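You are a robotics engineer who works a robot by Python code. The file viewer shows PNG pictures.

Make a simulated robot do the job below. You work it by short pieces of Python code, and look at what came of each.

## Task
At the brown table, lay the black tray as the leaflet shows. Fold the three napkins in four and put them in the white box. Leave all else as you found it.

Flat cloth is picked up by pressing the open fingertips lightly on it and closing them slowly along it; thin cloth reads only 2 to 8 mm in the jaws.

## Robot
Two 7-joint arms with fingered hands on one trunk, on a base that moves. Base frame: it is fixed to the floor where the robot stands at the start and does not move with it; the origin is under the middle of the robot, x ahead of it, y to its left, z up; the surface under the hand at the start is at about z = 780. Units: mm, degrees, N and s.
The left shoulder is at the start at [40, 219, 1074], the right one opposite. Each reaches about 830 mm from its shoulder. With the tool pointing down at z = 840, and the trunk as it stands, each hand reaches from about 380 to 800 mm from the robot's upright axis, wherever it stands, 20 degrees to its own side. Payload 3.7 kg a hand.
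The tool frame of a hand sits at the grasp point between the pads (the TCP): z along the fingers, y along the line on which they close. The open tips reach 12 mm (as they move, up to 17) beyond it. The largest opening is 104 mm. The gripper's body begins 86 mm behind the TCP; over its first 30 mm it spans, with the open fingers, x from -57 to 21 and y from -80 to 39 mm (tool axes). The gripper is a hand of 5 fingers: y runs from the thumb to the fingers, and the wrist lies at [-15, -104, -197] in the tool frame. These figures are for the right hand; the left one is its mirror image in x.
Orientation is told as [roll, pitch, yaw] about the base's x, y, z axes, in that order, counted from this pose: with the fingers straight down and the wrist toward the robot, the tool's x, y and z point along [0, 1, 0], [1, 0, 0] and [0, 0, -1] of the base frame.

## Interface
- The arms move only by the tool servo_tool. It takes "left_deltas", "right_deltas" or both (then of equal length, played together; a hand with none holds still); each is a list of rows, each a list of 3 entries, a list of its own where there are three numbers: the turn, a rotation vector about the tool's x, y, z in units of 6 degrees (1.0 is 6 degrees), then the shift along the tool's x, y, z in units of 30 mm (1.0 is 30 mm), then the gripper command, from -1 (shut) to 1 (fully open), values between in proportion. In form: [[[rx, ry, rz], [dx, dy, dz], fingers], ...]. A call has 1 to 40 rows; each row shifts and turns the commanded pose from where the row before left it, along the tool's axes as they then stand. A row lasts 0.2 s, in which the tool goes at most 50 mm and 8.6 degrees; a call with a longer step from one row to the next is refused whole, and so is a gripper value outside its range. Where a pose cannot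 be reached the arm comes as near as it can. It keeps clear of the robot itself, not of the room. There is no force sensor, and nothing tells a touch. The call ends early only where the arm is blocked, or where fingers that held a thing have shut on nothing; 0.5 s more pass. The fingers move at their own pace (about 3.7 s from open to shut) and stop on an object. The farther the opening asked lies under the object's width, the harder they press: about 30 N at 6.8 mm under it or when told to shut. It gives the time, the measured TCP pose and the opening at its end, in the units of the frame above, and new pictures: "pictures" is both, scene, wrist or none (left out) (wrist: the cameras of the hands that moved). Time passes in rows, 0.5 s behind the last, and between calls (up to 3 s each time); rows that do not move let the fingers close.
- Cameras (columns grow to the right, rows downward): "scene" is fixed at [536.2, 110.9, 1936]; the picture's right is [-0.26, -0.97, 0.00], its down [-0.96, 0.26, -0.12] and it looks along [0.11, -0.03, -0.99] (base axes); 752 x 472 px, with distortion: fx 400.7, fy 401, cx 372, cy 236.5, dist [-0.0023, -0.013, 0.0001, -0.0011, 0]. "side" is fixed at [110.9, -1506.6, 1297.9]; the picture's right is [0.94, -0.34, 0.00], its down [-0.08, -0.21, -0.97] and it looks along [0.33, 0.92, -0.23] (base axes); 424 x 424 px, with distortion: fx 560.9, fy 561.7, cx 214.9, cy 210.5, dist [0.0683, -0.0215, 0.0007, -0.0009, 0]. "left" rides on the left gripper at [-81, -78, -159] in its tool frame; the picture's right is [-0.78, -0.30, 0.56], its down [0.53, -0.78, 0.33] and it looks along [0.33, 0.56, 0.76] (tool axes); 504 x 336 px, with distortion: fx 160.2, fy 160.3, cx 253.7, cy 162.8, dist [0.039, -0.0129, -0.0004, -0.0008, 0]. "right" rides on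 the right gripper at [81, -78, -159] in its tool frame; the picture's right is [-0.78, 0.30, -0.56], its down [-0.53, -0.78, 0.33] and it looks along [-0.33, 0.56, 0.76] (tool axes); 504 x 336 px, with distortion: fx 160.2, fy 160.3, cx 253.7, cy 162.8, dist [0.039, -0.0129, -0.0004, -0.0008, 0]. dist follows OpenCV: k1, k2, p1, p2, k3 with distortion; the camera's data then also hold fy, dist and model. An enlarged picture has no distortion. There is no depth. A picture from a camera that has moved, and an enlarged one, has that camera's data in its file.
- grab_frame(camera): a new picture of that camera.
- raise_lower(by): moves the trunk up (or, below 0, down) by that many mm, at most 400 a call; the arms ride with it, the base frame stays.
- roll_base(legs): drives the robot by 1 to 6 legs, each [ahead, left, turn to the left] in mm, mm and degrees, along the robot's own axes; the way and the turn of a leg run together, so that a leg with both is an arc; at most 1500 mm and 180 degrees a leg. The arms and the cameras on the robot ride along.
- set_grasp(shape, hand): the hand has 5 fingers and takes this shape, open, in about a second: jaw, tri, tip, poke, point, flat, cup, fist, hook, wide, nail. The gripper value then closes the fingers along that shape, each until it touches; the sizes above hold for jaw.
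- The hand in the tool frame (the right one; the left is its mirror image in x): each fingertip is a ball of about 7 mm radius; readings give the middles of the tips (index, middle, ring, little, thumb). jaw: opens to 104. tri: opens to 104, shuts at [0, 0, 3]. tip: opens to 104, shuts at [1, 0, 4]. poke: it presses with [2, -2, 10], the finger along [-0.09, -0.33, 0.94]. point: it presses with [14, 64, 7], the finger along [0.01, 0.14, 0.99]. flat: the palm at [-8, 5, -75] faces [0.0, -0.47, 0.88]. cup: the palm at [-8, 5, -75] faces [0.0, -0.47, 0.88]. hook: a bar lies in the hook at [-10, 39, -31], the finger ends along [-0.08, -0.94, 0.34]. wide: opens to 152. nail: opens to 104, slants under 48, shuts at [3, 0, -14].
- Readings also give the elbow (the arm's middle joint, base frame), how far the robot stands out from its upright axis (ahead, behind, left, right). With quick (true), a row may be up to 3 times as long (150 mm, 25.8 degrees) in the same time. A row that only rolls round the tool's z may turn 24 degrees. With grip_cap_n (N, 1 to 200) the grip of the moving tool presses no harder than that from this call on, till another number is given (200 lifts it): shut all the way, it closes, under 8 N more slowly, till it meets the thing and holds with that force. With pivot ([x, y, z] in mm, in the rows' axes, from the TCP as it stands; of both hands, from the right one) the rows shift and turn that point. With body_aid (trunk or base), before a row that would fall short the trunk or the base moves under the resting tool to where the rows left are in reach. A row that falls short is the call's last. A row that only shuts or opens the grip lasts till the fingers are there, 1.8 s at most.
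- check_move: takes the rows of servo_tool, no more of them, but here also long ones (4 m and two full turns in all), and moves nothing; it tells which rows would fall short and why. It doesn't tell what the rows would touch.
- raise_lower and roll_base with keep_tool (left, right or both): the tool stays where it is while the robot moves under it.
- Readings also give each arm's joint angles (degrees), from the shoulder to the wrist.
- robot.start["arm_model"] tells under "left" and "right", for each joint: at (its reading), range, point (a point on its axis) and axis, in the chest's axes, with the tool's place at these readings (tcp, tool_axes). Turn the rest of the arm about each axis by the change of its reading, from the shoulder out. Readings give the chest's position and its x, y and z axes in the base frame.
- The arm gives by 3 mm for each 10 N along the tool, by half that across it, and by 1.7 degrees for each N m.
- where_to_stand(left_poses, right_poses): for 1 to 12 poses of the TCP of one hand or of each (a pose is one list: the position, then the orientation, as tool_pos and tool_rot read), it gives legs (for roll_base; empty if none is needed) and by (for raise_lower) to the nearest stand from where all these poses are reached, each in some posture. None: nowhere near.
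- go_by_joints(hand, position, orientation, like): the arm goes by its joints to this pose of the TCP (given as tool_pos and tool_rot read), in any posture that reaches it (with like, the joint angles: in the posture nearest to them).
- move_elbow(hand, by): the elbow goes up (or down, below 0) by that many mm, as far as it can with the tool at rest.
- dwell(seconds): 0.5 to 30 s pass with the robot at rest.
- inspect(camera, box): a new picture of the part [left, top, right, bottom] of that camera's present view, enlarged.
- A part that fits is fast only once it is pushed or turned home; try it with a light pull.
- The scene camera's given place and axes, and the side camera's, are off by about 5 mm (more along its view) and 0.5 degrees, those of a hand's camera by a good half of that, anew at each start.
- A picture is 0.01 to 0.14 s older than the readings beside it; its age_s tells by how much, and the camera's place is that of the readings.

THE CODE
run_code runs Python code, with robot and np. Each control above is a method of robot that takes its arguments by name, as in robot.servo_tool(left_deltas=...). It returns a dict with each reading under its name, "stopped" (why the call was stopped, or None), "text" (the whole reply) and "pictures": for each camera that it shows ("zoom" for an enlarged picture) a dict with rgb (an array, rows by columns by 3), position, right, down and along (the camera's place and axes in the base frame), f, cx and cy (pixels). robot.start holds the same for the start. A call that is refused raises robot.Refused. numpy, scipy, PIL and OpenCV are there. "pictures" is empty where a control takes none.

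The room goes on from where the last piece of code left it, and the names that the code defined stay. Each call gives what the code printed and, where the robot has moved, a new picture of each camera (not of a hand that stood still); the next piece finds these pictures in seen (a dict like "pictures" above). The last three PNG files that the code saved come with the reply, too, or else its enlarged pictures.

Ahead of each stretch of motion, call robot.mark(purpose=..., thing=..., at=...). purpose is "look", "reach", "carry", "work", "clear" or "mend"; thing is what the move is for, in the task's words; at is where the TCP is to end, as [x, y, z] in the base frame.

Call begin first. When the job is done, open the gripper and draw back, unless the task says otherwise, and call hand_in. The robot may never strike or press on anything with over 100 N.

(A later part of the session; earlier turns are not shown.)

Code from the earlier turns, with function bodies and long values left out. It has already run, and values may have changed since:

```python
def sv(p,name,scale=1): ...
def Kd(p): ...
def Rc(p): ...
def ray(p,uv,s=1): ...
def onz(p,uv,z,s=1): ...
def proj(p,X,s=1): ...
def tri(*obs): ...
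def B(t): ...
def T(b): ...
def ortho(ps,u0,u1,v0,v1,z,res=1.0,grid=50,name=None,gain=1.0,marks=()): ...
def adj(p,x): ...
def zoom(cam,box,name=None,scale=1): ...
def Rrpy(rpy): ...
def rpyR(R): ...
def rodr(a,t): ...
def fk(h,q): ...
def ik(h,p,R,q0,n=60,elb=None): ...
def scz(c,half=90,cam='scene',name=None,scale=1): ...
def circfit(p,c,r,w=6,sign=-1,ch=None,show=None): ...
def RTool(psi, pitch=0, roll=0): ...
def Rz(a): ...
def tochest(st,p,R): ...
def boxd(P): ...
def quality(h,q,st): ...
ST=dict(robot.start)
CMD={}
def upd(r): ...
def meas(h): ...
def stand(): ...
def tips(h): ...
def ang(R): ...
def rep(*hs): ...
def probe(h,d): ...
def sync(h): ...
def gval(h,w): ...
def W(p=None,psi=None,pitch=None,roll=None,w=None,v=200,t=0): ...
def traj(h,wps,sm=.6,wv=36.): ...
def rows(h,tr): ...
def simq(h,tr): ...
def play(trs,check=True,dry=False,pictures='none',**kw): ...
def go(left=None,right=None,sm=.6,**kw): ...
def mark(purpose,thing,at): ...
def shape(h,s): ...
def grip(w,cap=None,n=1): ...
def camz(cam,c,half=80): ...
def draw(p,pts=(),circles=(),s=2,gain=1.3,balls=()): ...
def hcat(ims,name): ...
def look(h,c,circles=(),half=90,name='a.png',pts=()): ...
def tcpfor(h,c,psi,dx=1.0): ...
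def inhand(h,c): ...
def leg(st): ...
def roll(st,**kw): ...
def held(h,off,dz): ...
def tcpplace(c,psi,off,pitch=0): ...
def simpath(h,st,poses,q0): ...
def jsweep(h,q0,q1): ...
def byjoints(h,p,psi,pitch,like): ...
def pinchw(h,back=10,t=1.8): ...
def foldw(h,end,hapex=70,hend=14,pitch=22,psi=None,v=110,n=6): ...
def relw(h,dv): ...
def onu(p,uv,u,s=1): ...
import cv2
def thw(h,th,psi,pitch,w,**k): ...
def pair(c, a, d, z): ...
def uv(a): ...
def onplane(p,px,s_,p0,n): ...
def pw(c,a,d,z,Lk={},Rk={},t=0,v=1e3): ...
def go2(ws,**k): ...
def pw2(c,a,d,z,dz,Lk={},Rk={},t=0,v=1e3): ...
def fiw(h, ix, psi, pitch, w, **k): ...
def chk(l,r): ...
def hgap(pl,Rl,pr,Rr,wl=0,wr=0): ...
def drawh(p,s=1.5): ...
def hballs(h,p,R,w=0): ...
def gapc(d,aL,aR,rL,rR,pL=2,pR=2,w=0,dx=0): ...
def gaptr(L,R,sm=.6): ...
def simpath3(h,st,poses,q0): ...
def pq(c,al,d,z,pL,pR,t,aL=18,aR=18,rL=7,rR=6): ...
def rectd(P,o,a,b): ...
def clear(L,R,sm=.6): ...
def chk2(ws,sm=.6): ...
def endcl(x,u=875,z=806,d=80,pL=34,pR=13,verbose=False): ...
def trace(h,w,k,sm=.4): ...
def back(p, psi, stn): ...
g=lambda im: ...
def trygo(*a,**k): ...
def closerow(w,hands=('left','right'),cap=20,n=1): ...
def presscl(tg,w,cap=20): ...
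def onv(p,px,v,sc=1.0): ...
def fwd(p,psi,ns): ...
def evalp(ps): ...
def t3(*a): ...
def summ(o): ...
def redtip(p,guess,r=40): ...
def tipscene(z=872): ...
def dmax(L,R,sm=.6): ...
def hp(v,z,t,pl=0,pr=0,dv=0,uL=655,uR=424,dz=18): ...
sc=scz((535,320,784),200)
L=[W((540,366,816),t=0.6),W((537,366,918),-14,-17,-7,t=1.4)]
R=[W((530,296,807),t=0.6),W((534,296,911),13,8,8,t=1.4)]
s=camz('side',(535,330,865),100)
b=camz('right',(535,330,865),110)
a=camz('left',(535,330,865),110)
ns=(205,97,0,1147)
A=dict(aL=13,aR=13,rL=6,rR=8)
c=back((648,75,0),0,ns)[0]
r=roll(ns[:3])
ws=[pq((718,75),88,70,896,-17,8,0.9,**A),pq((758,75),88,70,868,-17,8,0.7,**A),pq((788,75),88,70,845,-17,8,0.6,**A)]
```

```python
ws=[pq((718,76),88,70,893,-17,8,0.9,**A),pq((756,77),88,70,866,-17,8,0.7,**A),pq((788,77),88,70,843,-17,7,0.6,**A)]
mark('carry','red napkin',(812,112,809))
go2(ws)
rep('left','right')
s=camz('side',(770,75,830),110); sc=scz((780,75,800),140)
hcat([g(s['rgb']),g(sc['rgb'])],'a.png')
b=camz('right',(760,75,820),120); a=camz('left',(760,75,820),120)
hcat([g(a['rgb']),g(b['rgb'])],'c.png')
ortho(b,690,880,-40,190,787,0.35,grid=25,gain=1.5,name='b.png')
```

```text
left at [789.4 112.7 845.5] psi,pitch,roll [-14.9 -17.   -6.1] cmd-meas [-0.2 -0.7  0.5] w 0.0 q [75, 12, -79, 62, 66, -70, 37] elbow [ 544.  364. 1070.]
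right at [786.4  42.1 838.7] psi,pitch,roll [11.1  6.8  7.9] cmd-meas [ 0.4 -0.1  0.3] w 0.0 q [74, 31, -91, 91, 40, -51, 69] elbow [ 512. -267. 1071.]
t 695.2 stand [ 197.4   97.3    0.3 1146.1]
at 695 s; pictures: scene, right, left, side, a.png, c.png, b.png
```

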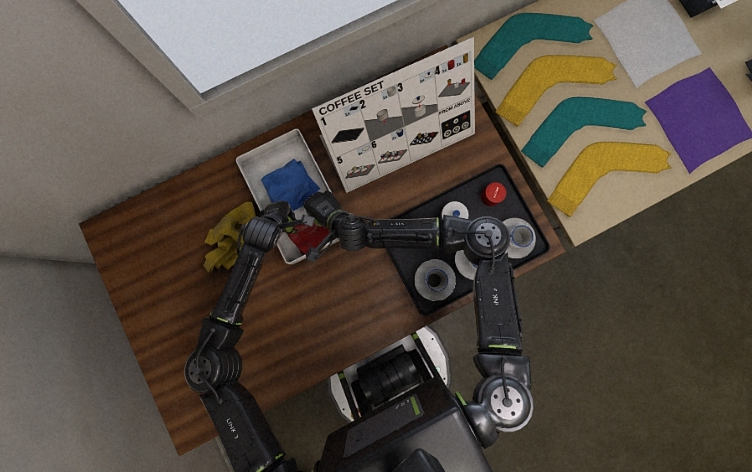

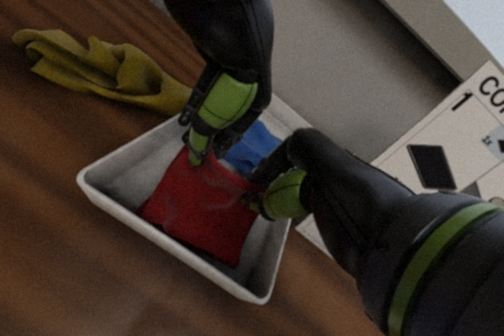

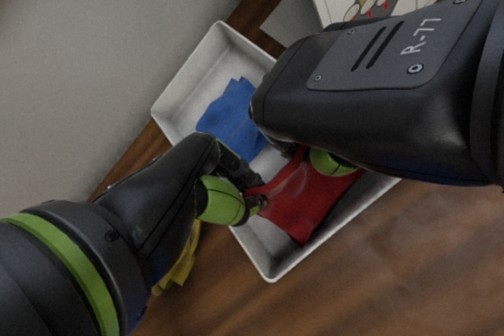

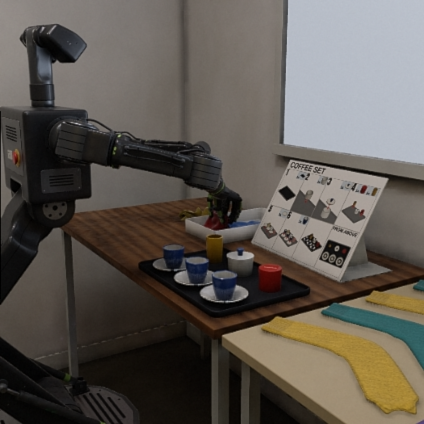

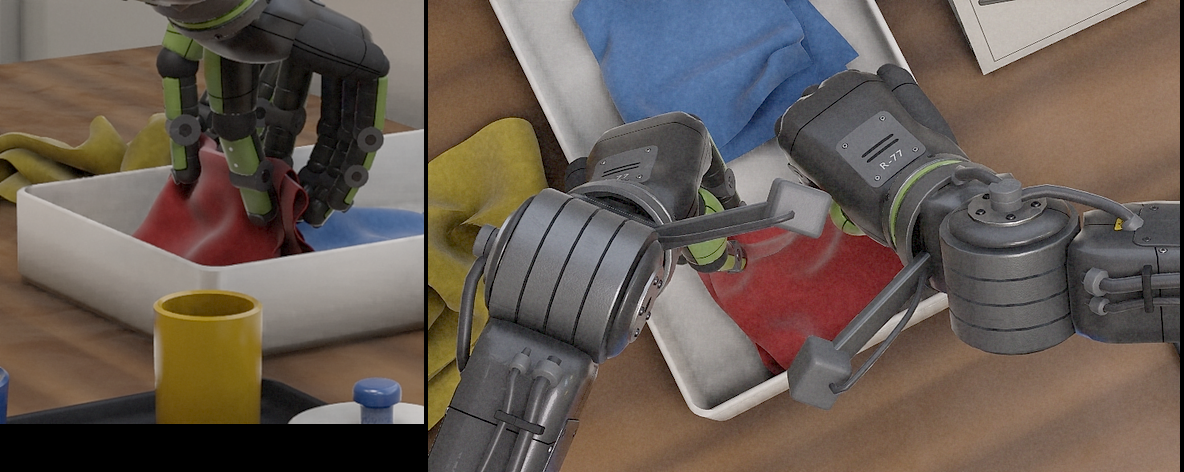

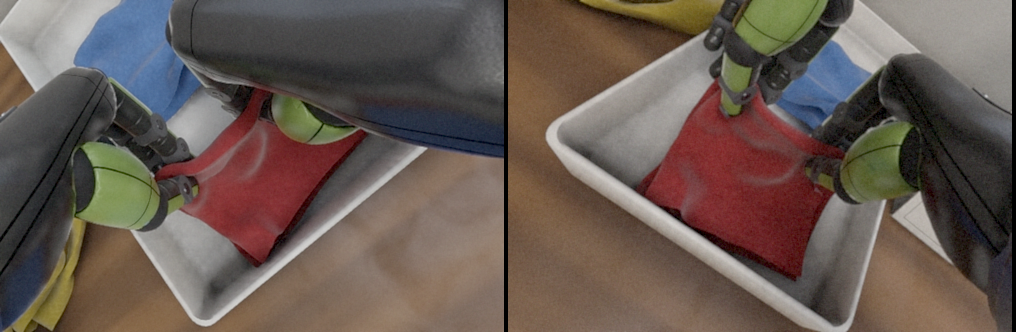

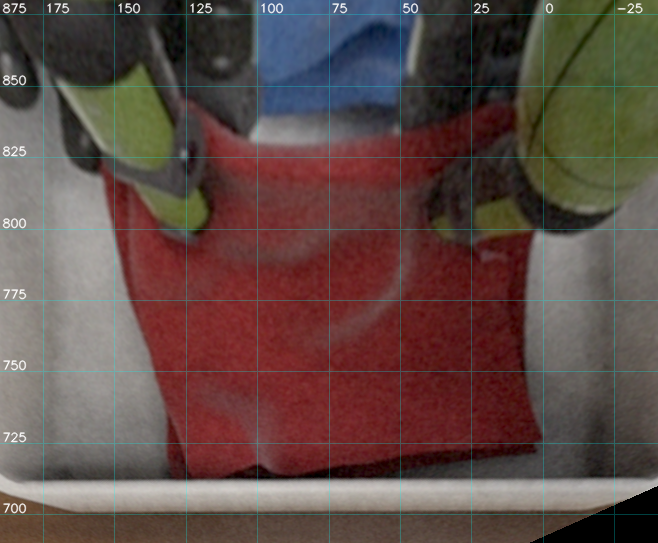

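```python
ws=[pq((804,77),89,70,824,-18,6,0.5,**A),pq((816,77),89,70,806,-20,2,0.6,**A),pq((824,77),89,72,815,-17,3,1.3,**A)]
for w in ws[2]: w['w']=42
print(gaptr([w[0] for w in ws],[w[1] for w in ws],.4),clear([w[0] for w in ws],[w[1] for w in ws],.4))
go2(ws[:2],sm=.4)
b0=camz('right',(780,75,800),120)
mark('clear','red napkin',(845,113,880))
go2(ws[2:],sm=.4)
rep('left','right')
s=camz('side',(810,75,815),100); sc=scz((790,75,800),140)
hcat([g(s['rgb']),g(sc['rgb'])],'a.png')
b=camz('right',(790,75,800),120); a=camz('left',(790,75,800),120)
hcat([g(a['rgb']),g(b['rgb']),g(b0['rgb'])],'c.png')
```

```text
('gap', 21.2, (15, 13), 'row', 13, 'of', 14) {'l:boxL': 12, 'r:boxR': 12}
left at [825.2 113.8 817.5] psi,pitch,roll [-13.9 -17.3  -5.7] cmd-meas [-0.6 -0.8  0.5] w 41.3 q [75, 4, -81, 43, 70, -65, 28] elbow [ 547.  321. 1070.]
right at [823.1  40.6 811. ] psi,pitch,roll [11.9  2.9  8.2] cmd-meas [0.3 0.4 0. ] w 41.3 q [74, 25, -92, 75, 50, -45, 56] elbow [ 525. -237. 1065.]
t 699.4 stand [ 197.4   97.3    0.3 1146.5]
at 699 s; pictures: scene, right, left, side, a.png, c.png
```

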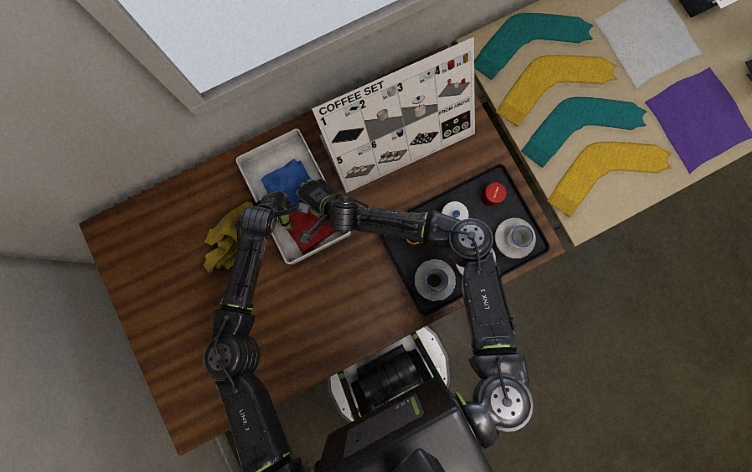

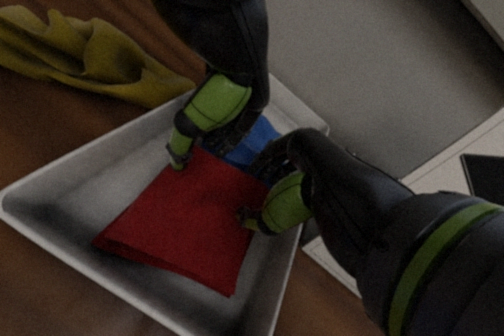

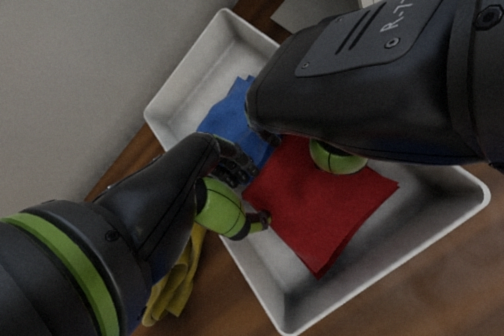

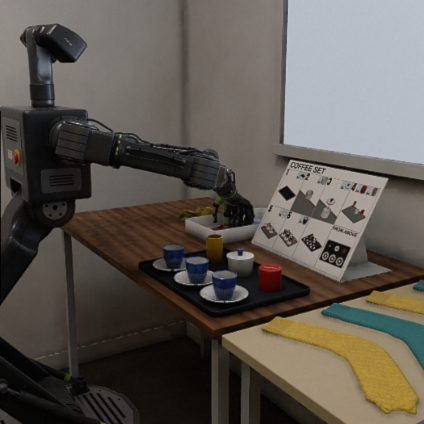

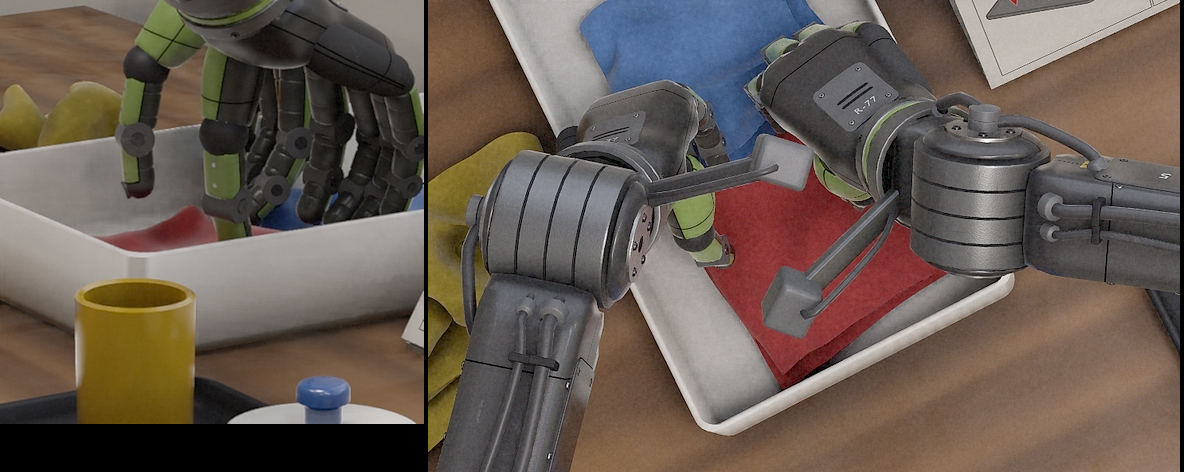

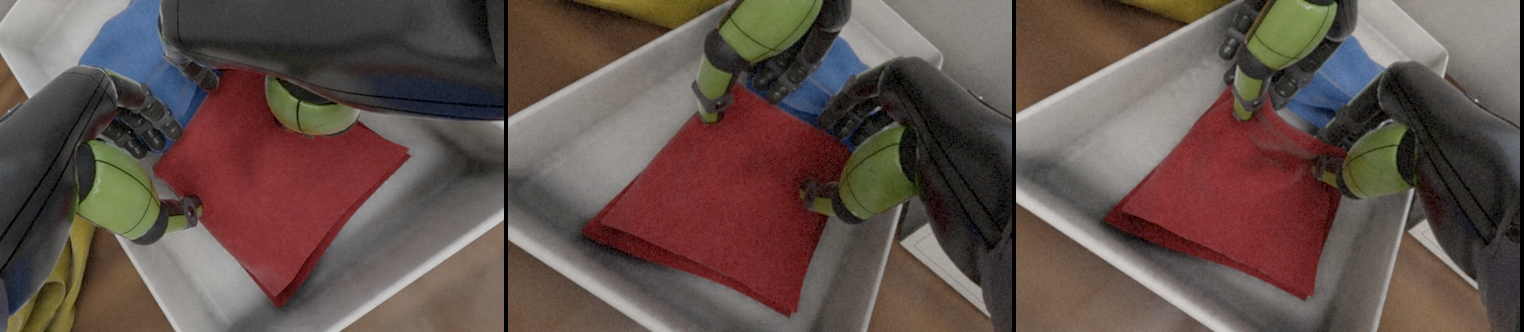

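```python
ws=[pq((832,77),89,73,828,-16,4,0.4,**A),pq((830,80),89,78,880,-15,5,0.6,**A)]
L=[w[0] for w in ws]+[W((830,250,900),-25,-8,-3,w=36,t=0.9),W((845,425,880),-40,5,0,w=30,t=1.1)]
R=[w[1] for w in ws]+[W((790,70,895),18,8,5,t=0.9),W((700,215,890),40,10,0,w=36,t=1.3)]
print(gaptr(L,R,.5),clear(L,R,.5)); go(left=L,right=R,sm=.5,dry=True)
```

```text
('gap', 21.4, (15, 13), 'row', 0, 'of', 19) {'l:boxL': 15, 'r:boxR': 16}
left 19 rows; sim (array([ 70.,  42., -63.,  51.,  98., -58., -44.]), array([  25.3,  103.1, 1070.9]), np.float64(0.3))
right 19 rows; sim (array([ 81.,  13., -94.,  94.,  42., -53.,  57.]), array([  35.5,  123.1, 1064.4]), np.float64(0.3))
every row is in reach
left
at 699 s; pictures: scene, side
```

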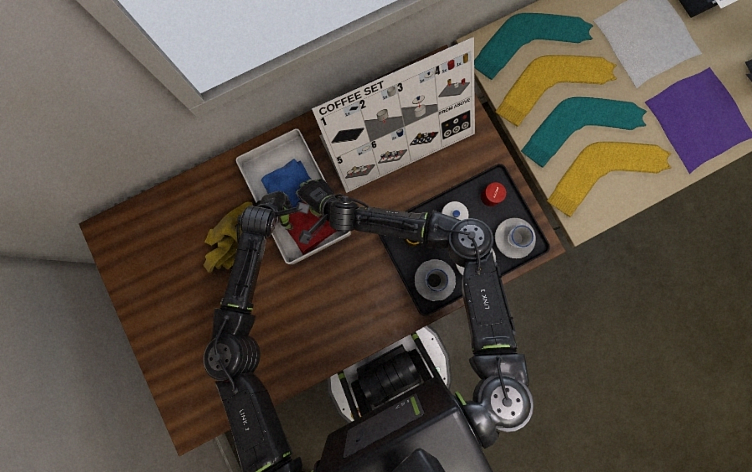

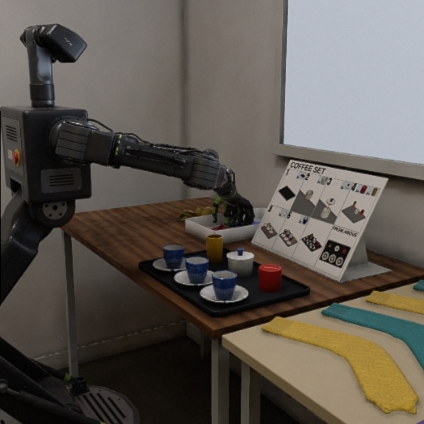

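```python
L[-1]=W((832,435,870),-55,10,0,w=30,t=1.2)
mark('reach','yellow napkin',(832,435,870))
trygo(left=L,right=R,sm=.5)
rep('left','right')
sc=scz((870,75,800),190); ortho(sc,690,1060,-60,200,792,0.45,gain=1.3,name='a.png')
sc=scz((840,320,800),100); ortho(sc,750,950,180,420,795,0.25,grid=25,gain=1.4,name='b.png')
a=camz('left',(835,345,795),75); sv(cv2.resize(g(a['rgb']),None,fx=2,fy=2,interpolation=cv2.INTER_CUBIC),'c.png')
```

```text
left at [832.5 435.  870.1] psi,pitch,roll [-54.9  10.2  -0.1] cmd-meas [-0.5  0.  -0.1] w 29.4 q [67, 41, -54, 42, 107, -68, -69] elbow [ 473.  513. 1059.]
right at [700.1 214.6 889.9] psi,pitch,roll [40.2  9.7  0. ] cmd-meas [-0.1  0.4  0.1] w 36.2 q [81, 13, -94, 96, 42, -54, 58] elbow [ 550. -173. 1099.]
t 704.2 stand [ 197.4   97.3    0.3 1146.9]
at 704 s; pictures: scene, right, left, side, a.png, b.png, c.png
```

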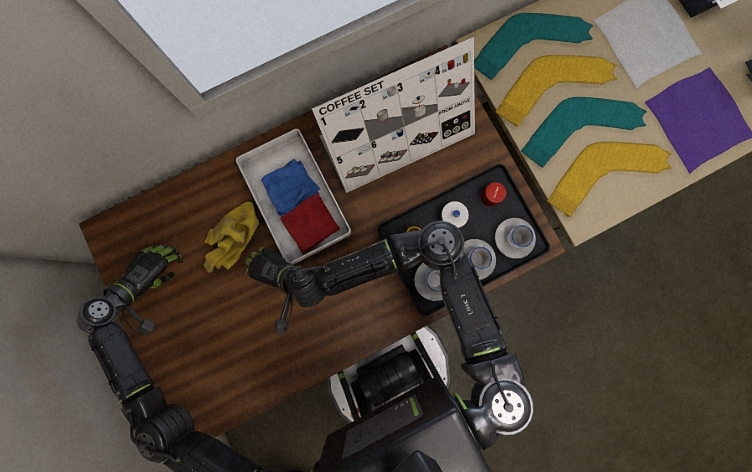

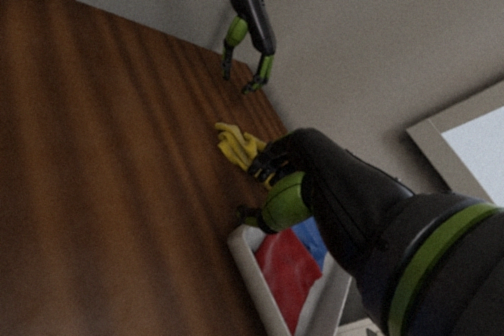

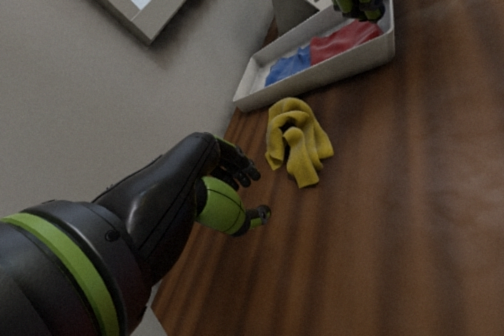

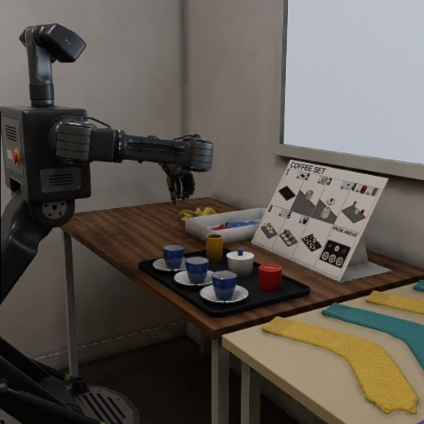

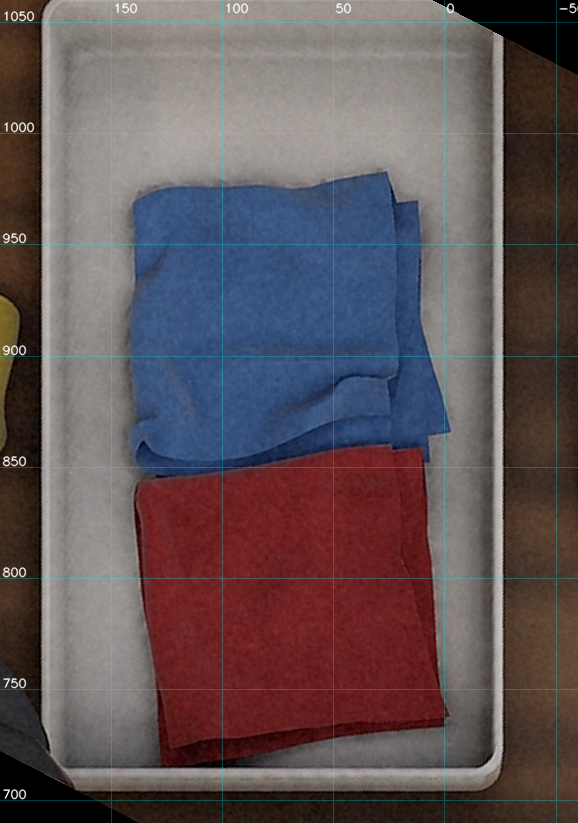

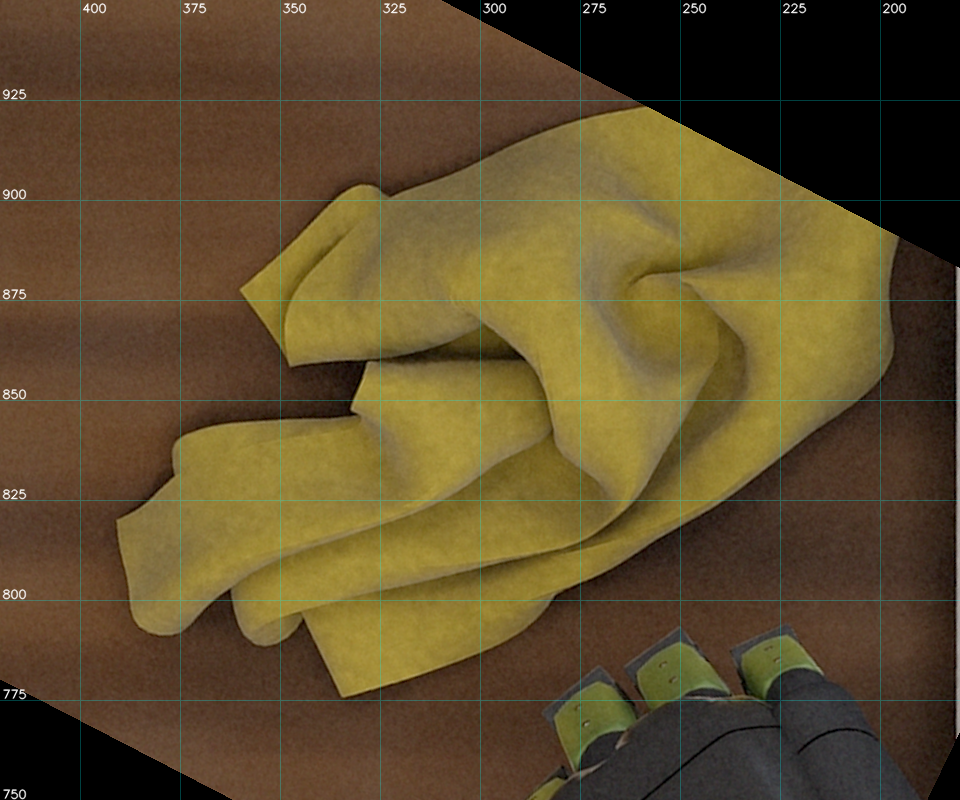

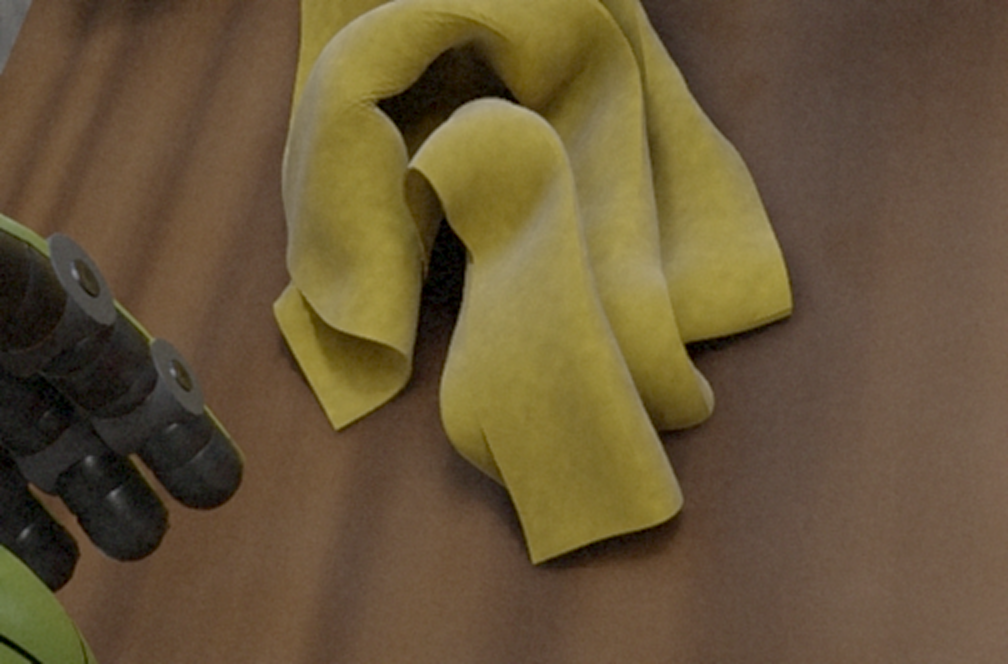

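```python
sc=scz((825,365,795),50); s=camz('side',(820,365,795),55); b=camz('right',(820,365,795),60)
sv(g(sc['rgb']),'a.png'); sv(cv2.resize(g(s['rgb']),None,fx=1.8,fy=1.8,interpolation=cv2.INTER_CUBIC),'b.png'); sv(cv2.resize(g(b['rgb']),None,fx=1.8,fy=1.8,interpolation=cv2.INTER_CUBIC),'c.png')
```

```text
at 704 s; pictures: a.png, b.png, c.png
```

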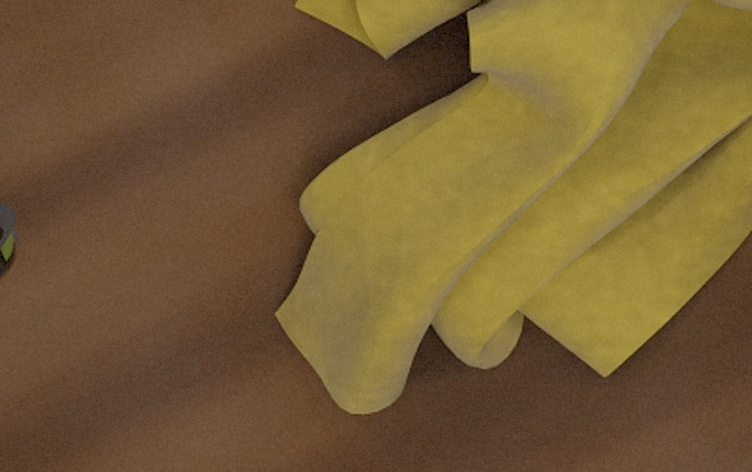

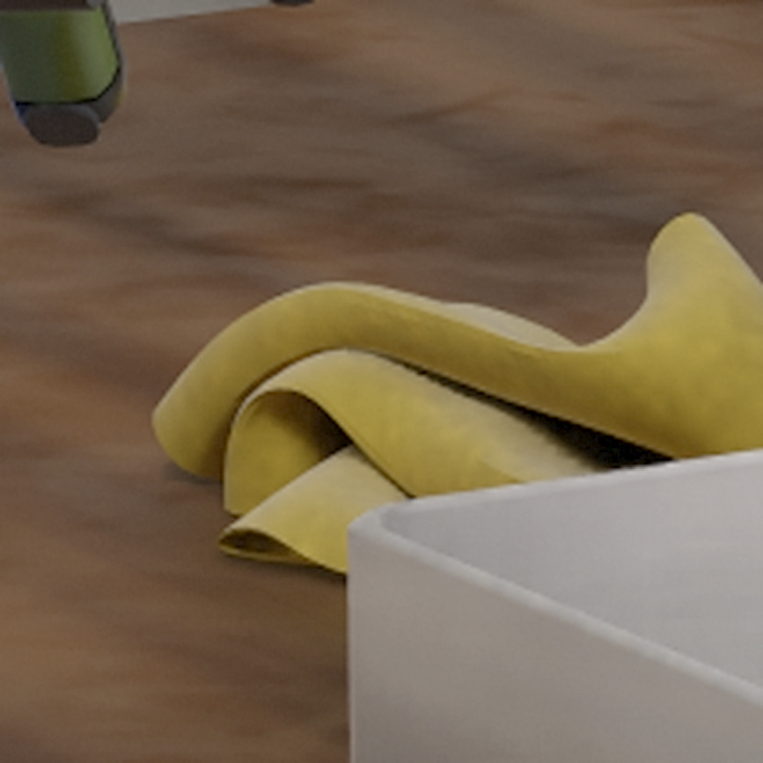

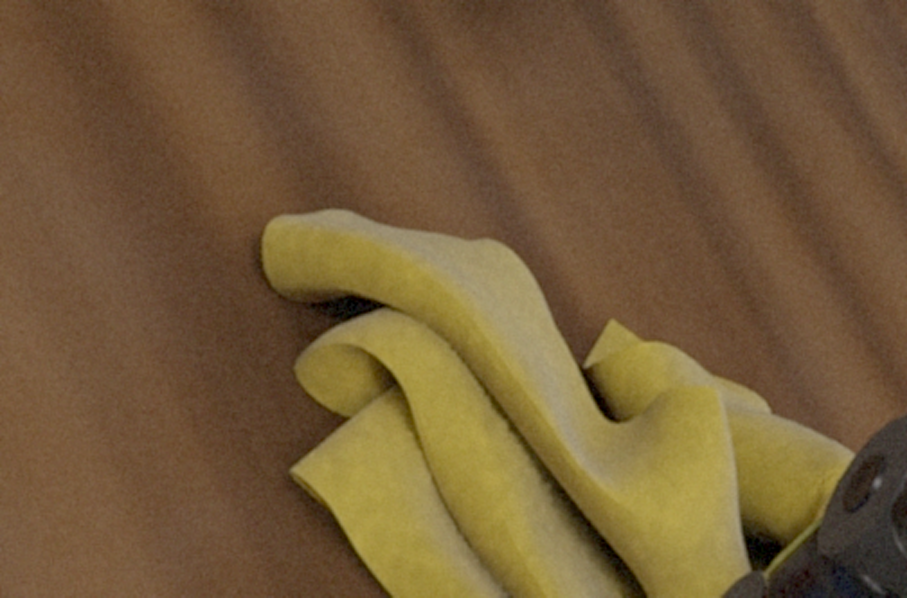

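```python
print('B',t3((a,(533,563),2),(sc,(276,315),1)))
print('B hem far',t3((a,(497,470),2),(sc,(317,235),1)))
print('B near loop',t3((a,(681,505),2),(sc,(362,414),1),(s,(153,420),1.8)))
print('lobe far',t3((a,(442,410),2),(sc,(302,200),1)))
print('A',t3((a,(336,430),2),(sc,(296,8),1),(b,(612,320),1.8)))
print('A fold',t3((a,(408,360),2),(sc,(387,58),1),(b,(585,367),1.8)))
print('C',t3((a,(792,312),2),(sc,(605,377),1),(s,(218,545),1.8)))
for v in (350,360,370): print(onv(s,(340,283),v,1.8))
```

```text
B (array([822.7, 395. , 783.9]), [0.8, 0.8])
B hem far (array([831.8, 377.4, 791.4]), [0.2, 0.2])
B near loop (array([792.7, 384.1, 789.5]), [1.0, 1.1, 0.8])
lobe far (array([836.3, 371.6, 809.4]), [1.1, 1.1])
A (array([880.8, 364.8, 781.7]), [2.9, 0.5, 3.0])
A fold (array([859.7, 349.9, 787.7]), [3.9, 0.7, 4.4])
C (array([778.3, 337.7, 782.5]), [1.0, 0.7, 0.7])
[805.  350.  814.2]
[810.5 360.  811.6]
[816.  370.  808.9]
at 704 s; pictures: none, as the robot has not moved
```

```python
c1=(860,270,812)
a=camz('left',c1,70); sc=scz(c1,70); s=camz('side',c1,75)
sv(cv2.resize(g(a['rgb']),None,fx=1.8,fy=1.8,interpolation=cv2.INTER_CUBIC),'a.png'); sv(cv2.resize(g(sc['rgb']),None,fx=1.2,fy=1.2),'b.png'); sv(cv2.resize(g(s['rgb']),None,fx=1.8,fy=1.8,interpolation=cv2.INTER_CUBIC),'c.png')
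```

```text
at 704 s; pictures: a.png, b.png, c.png
```

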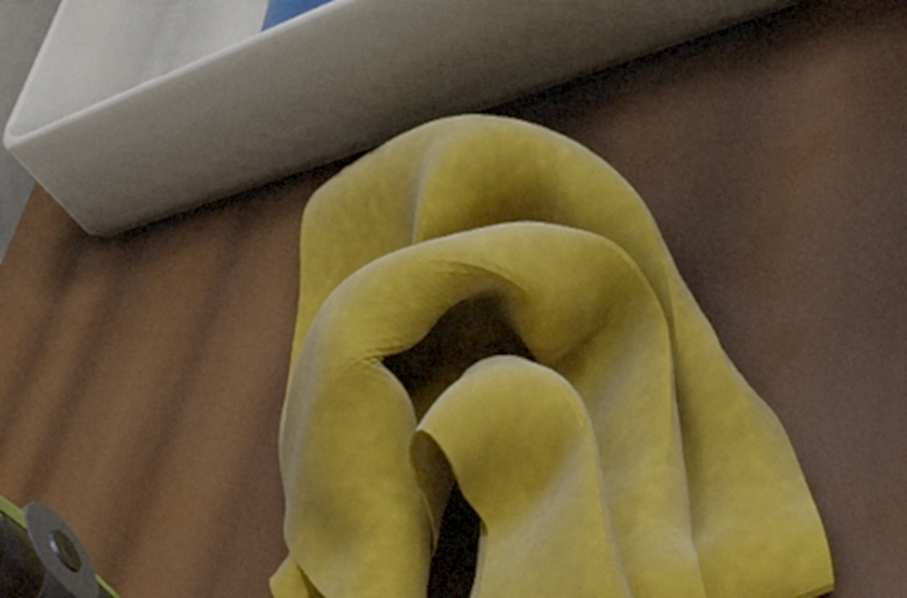

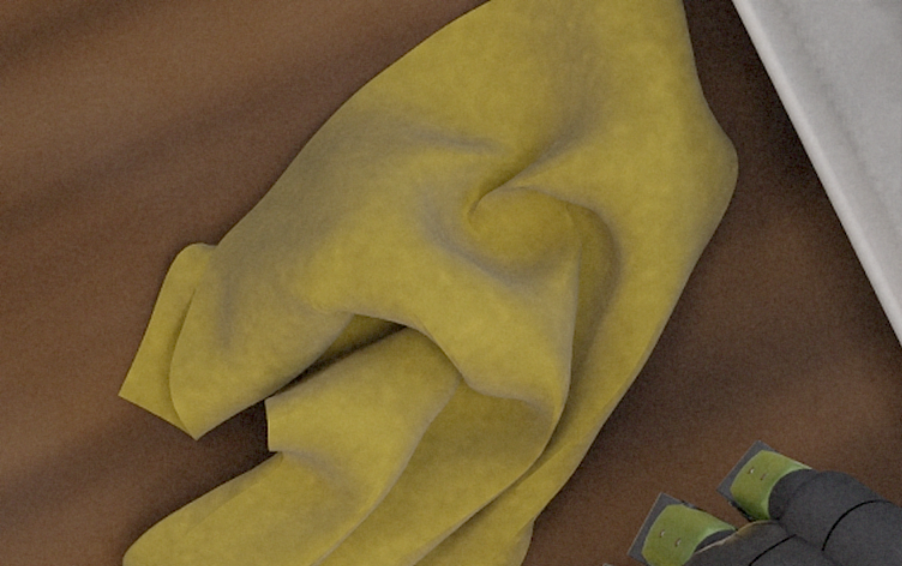

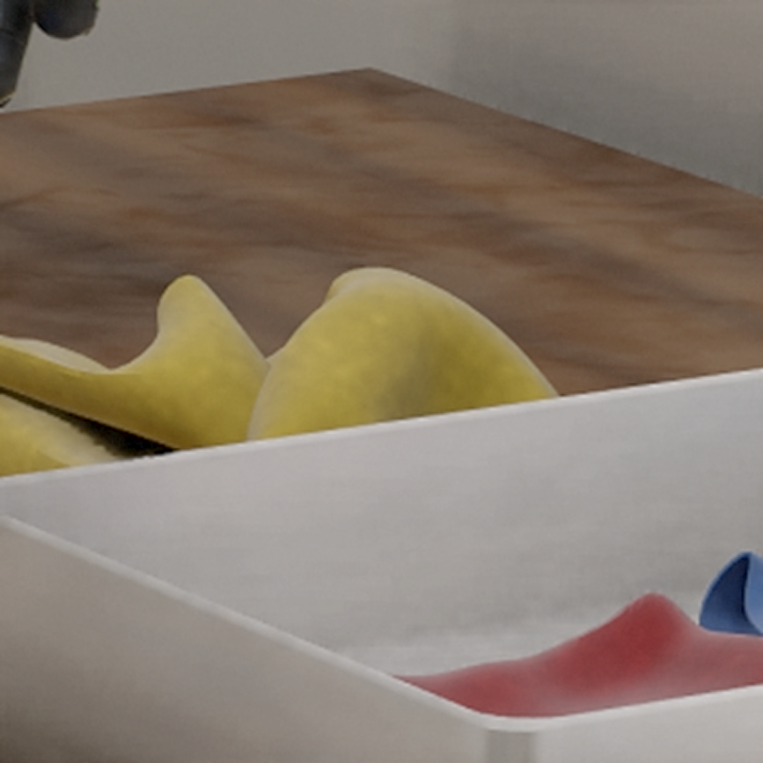

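```python
print('lip far end',t3((a,(380,358),1.8),(sc,(355,313),1.2)))
print('lip near end',t3((a,(535,360),1.8),(sc,(462,380),1.2)))
print('hem loop',t3((a,(422,430),1.8),(sc,(268,425),1.2),(s,(187,276),1.8)))
for px in ((450,300),(480,320),(500,310),(520,340)):
    best=None
    o=np.array(sc['position']); d=ray(sc,px,1.2)
    for z in np.arange(795,845,1.):
        X=o+d*(z-o[2])/d[2]; uv=proj(a,X)*1.8
        if z%10==0: print(px,z,T(X).round(),uv.round())
```

```text
lip far end (array([864.3, 293.3, 822.1]), [3.3, 3.3])
lip near end (array([841.7, 281.8, 798.9]), [1.5, 1.5])
hem loop (array([845.8, 320.8, 826.3]), [2.0, 1.0, 1.2])
(450, 300) 800.0 [860. 275. 800.] [475. 346.]
(450, 300) 810.0 [857. 273. 810.] [468. 308.]
(450, 300) 820.0 [854. 270. 820.] [461. 269.]
(450, 300) 830.0 [851. 268. 830.] [454. 228.]
(450, 300) 840.0 [849. 265. 840.] [446. 184.]
(480, 320) 800.0 [852. 271. 800.] [509. 324.]
(480, 320) 810.0 [849. 268. 810.] [503. 286.]
(480, 320) 820.0 [846. 266. 820.] [497. 246.]
(480, 320) 830.0 [844. 263. 830.] [490. 204.]
(480, 320) 840.0 [841. 261. 840.] [483. 159.]
(500, 310) 800.0 [852. 265. 800.] [514. 306.]
(500, 310) 810.0 [849. 263. 810.] [508. 267.]
(500, 310) 820.0 [846. 260. 820.] [501. 227.]
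(500, 310) 830.0 [844. 258. 830.] [495. 185.]
(500, 310) 840.0 [841. 256. 840.] [488. 141.]
(520, 340) 800.0 [842. 264. 800.] [551. 293.]
(520, 340) 810.0 [840. 261. 810.] [546. 254.]
(520, 340) 820.0 [837. 259. 820.] [540. 213.]
(520, 340) 830.0 [835. 257. 830.] [534. 170.]
(520, 340) 840.0 [832. 254. 840.] [527. 124.]
at 704 s; pictures: none, as the robot has not moved
```

```python
L=[W((846,320,872),-42,6,0,w=42,t=0.8),W((848,273,852),-38,3,0,t=0.5),W((848,272,816),t=0.6)]
print(gaptr(L,None,.5),clear(L,None,.5))
mark('reach','yellow napkin',(848,272,816))
trygo(left=L,sm=.5,grip_cap_n=14)
rep('left')
a0=camz('left',(848,272,815),60)
closerow(0,hands=('left',),cap=14)
rep('left'); print(ST['left_fingertips'])
a=camz('left',(848,272,815),60); s=camz('side',(848,272,820),60)
hcat([g(a0['rgb']),g(a['rgb']),g(s['rgb'])],'a.png')
```

```text
('gap', 3.1, (0, 17), 'row', 11, 'of', 12) {}
left at [848.1 272.8 815.9] psi,pitch,roll [-37.9   3.1  -0.1] cmd-meas [-0.1 -0.8  0.1] w 41.6 q [67, 33, -73, 62, 80, -46, -15] elbow [ 497.  471. 1043.]
t 706.9 stand [ 197.4   97.3    0.3 1146.1]
left at [848.1 272.7 816. ] psi,pitch,roll [-37.9   3.1  -0.1] cmd-meas [-0.1 -0.7  0. ] w 0.0 q [67, 33, -73, 62, 80, -46, -15] elbow [ 497.  471. 1043.]
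t 709.3 stand [ 197.4   97.3    0.3 1146.1]
[[-5.5, 2.7, 3.9], [10.0, 0.5, 4.2], [26.4, 0.1, 0.4], [43.0, 2.4, -12.9], [1.7, -10.2, 4.1]]
at 709 s; pictures: scene, left, side, a.png
```

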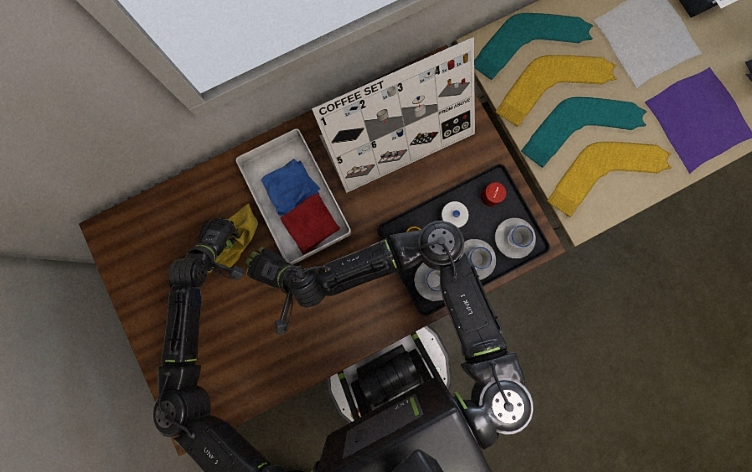

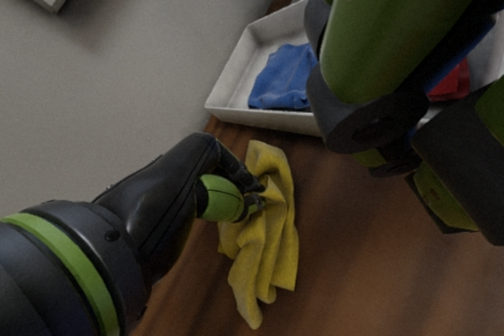

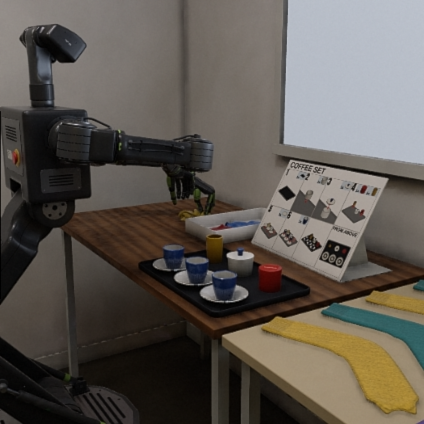

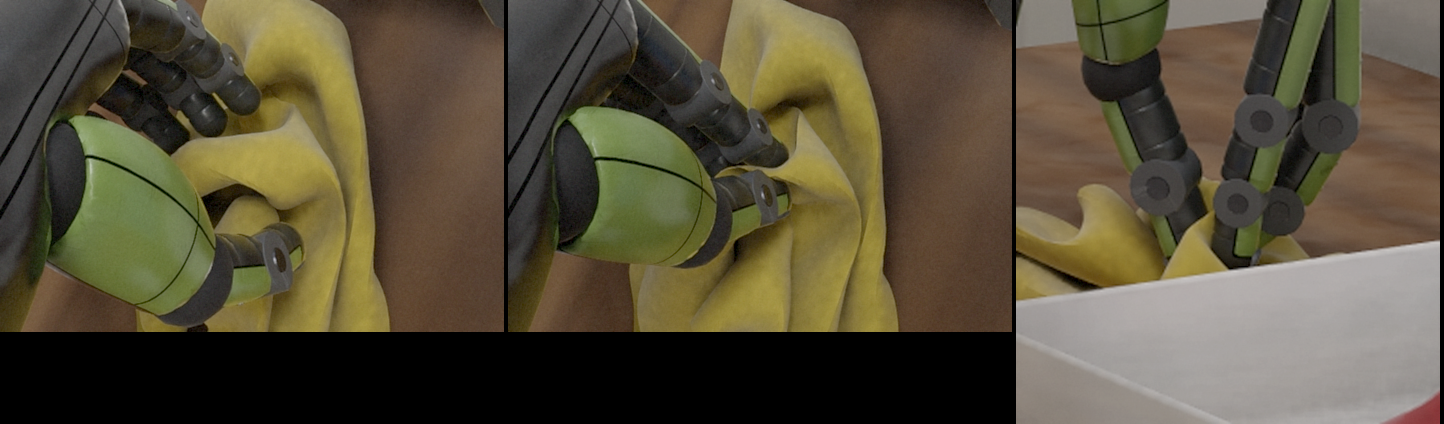

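```python
rep('right')
R=[W((678,165,884),34,10,3,t=0.6),W((680,80,900),8,10,45,t=1.6)]
L=[W(t=0.5),W((835,280,900),-35,6,0,t=0.8),W((770,290,1040),-22,18,0,t=1.1),W((735,290,1105),-15,24,0,t=0.6)]
a_=traj('left',L); b_=traj('right',R); n=max(len(a_),len(b_)); a_=np.vstack([a_,np.repeat(a_[-1:],n-len(a_),0)]); b_=np.vstack([b_,np.repeat(b_[-1:],n-len(b_),0)])
print([round(float(hgap(x[:3],RTool(*x[3:6]),y[:3],RTool(*y[3:6]),0,36)[0])) for x,y in zip(a_,b_)],clear(L,R)); go(left=L,right=R,dry=True)
```

```text
right at [700.  214.7 889.8] psi,pitch,roll [40.2  9.7  0. ] cmd-meas [0.  0.3 0.2] w 36.2 q [81, 13, -94, 96, 43, -54, 58] elbow [ 550. -173. 1098.]
t 709.3 stand [ 197.4   97.3    0.3 1146.1]
[6, 16, 31, 50, 71, 94, 118, 144, 165, 175, 188, 203, 216, 227, 237, 245, 250, 250] {}
left 18 rows; sim (array([ 84.,  58., -63., 118.,  55., -66.,  46.]), array([  26.1,  145.5, 1042.8]), np.float64(0.3))
right 18 rows; sim (array([ 58.,  47., -77., 114.,  33., -30.,  88.]), array([  30.5,  124.1, 1027.5]), np.float64(0.1))
every row is in reach
left
at 709 s; pictures: scene, side
```

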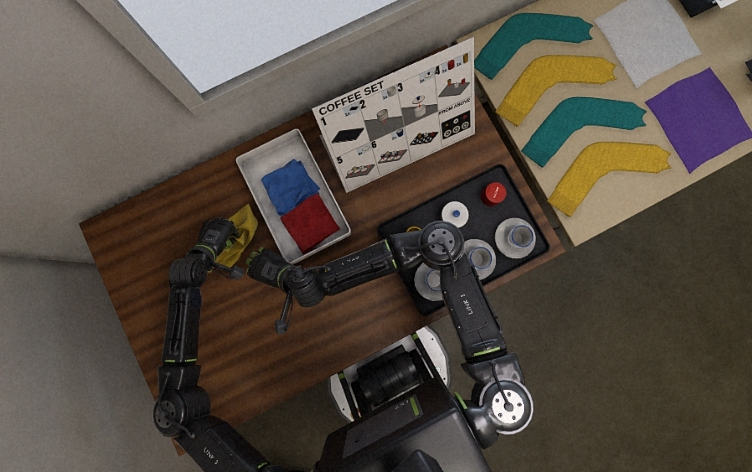

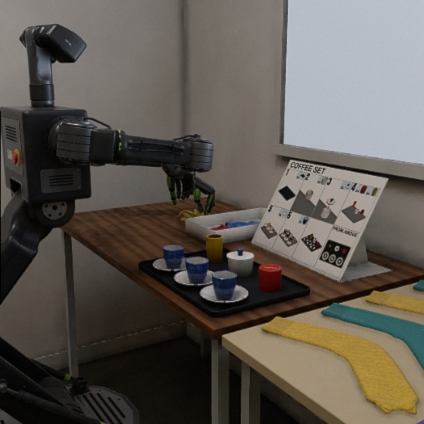

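```python
R=[W((678,165,884),34,10,3,t=0.6),W((675,40,905),8,10,45,t=1.7)]
L=[W(t=0.5),W((835,280,900),-35,6,0,t=0.8),W((770,270,1050),-22,18,0,t=1.1),W((720,225,1115),-15,24,0,t=0.7)]
mark('carry','yellow napkin',(560,328,1115))
trygo(left=L,right=R)
s=camz('side',(720,225,960),200); b=camz('right',(720,225,960),200)
hcat([g(s['rgb']),g(b['rgb'])],'c.png')
r=roll((36,200,0)); print(r['stopped'])
rep('left','right')
c0=np.r_[meas('left')[0][:2],960]
s=camz('side',c0,200); b=camz('right',c0,190); a=camz('left',c0,180); sc=scz(np.r_[c0[:2],900],120)
hcat([g(s['rgb']),g(b['rgb'])],'a.png'); hcat([g(a['rgb']),g(sc['rgb'])],'b.png')
```

```text
None
left at [ 558.9  329.  1114.5] psi,pitch,roll [-15.3  24.    0. ] cmd-meas [-0.5 -0.1  0.2] w 0.0 q [86, 49, -63, 122, 50, -76, 56] elbow [ 303.  647. 1143.]
right at [511.9 142.4 904.7] psi,pitch,roll [ 7.5  9.9 44.9] cmd-meas [ 0.2  0.1 -0.3] w 36.2 q [59, 55, -79, 116, 38, -25, 85] elbow [ 246. -266. 1051.]
t 716.8 stand [  41.2  203.7   -0.3 1148.2]
at 718 s; pictures: scene, right, left, side, c.png, a.png, b.png
```

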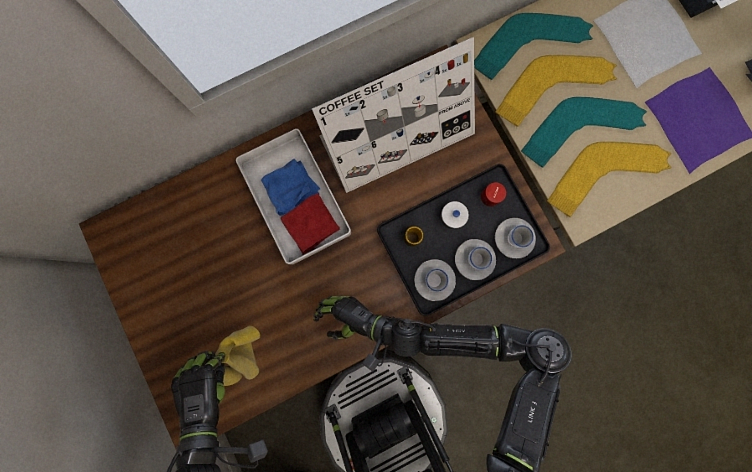

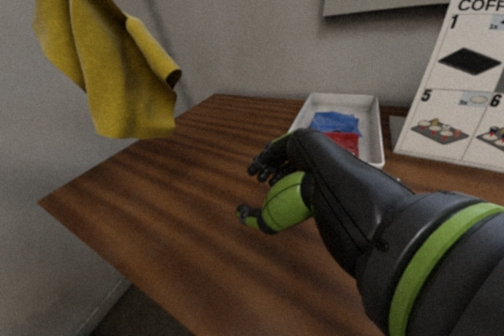

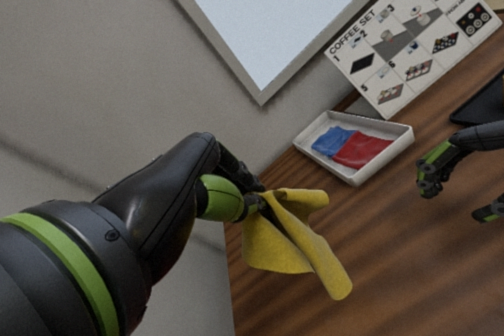

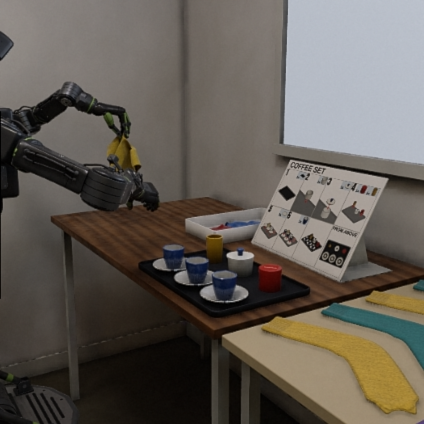

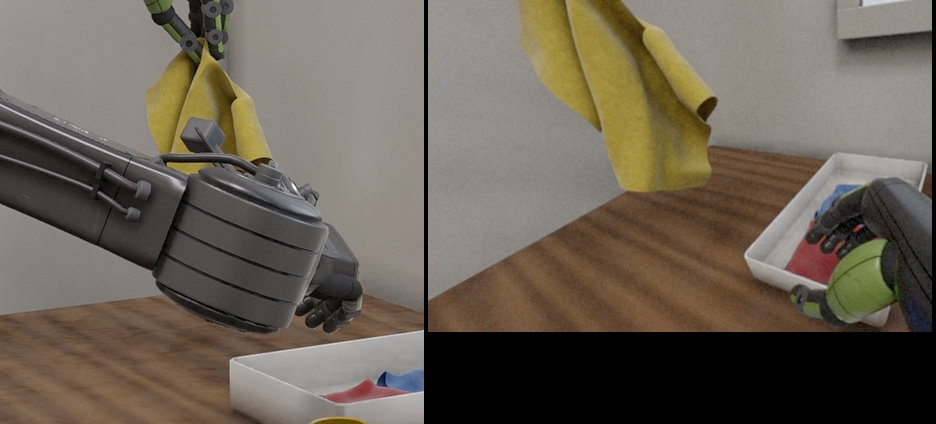

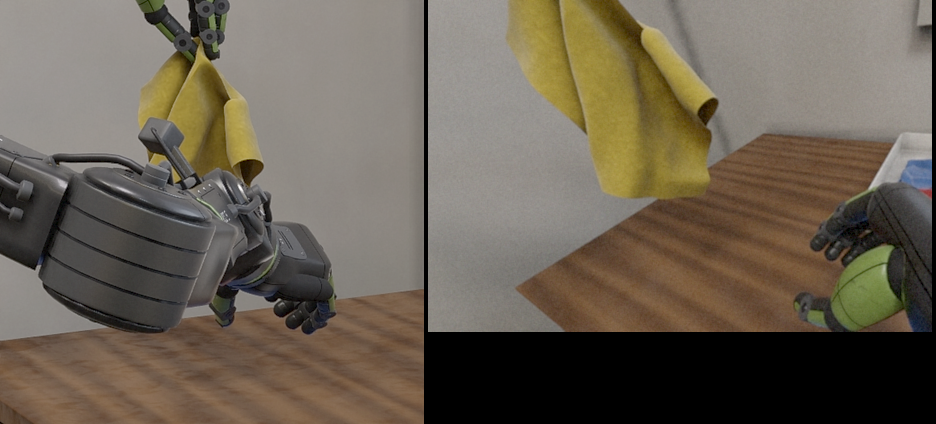

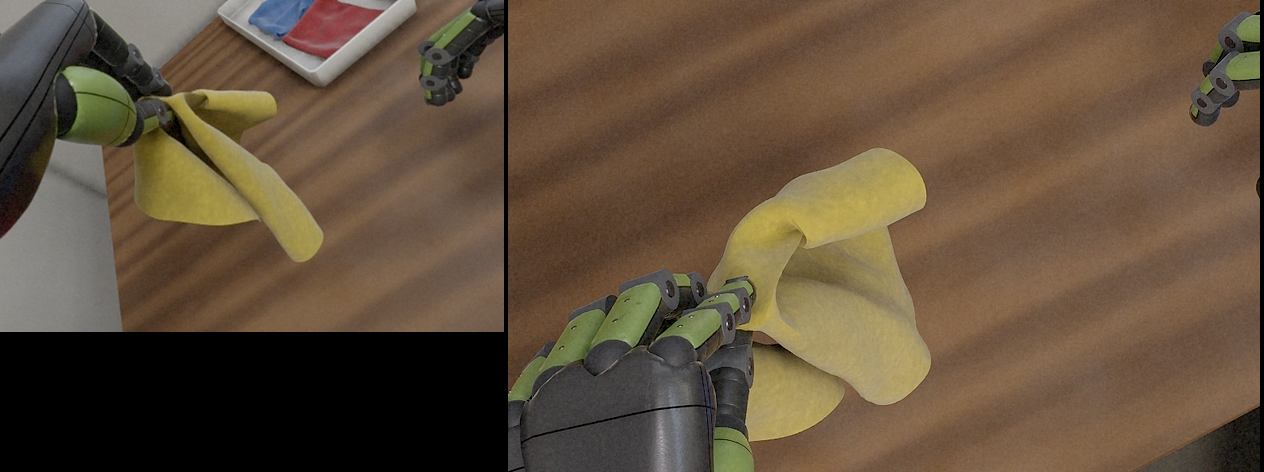

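```python
b=zoom('right',[20,0,200,150]); sv(cv2.resize(g(b['rgb']),None,fx=2.2,fy=2.2,interpolation=cv2.INTER_CUBIC),'a.png')
a=zoom('left',[215,170,375,310]); sv(cv2.resize(g(a['rgb']),None,fx=2.2,fy=2.2,interpolation=cv2.INTER_CUBIC),'b.png')
s=camz('side',(559,329,1030),110); sv(cv2.resize(g(s['rgb']),None,fx=1.8,fy=1.8,interpolation=cv2.INTER_CUBIC),'c.png')
sc=scz((559,329,980),100)
```

```text
at 719 s; pictures: a.png, b.png, c.png
```

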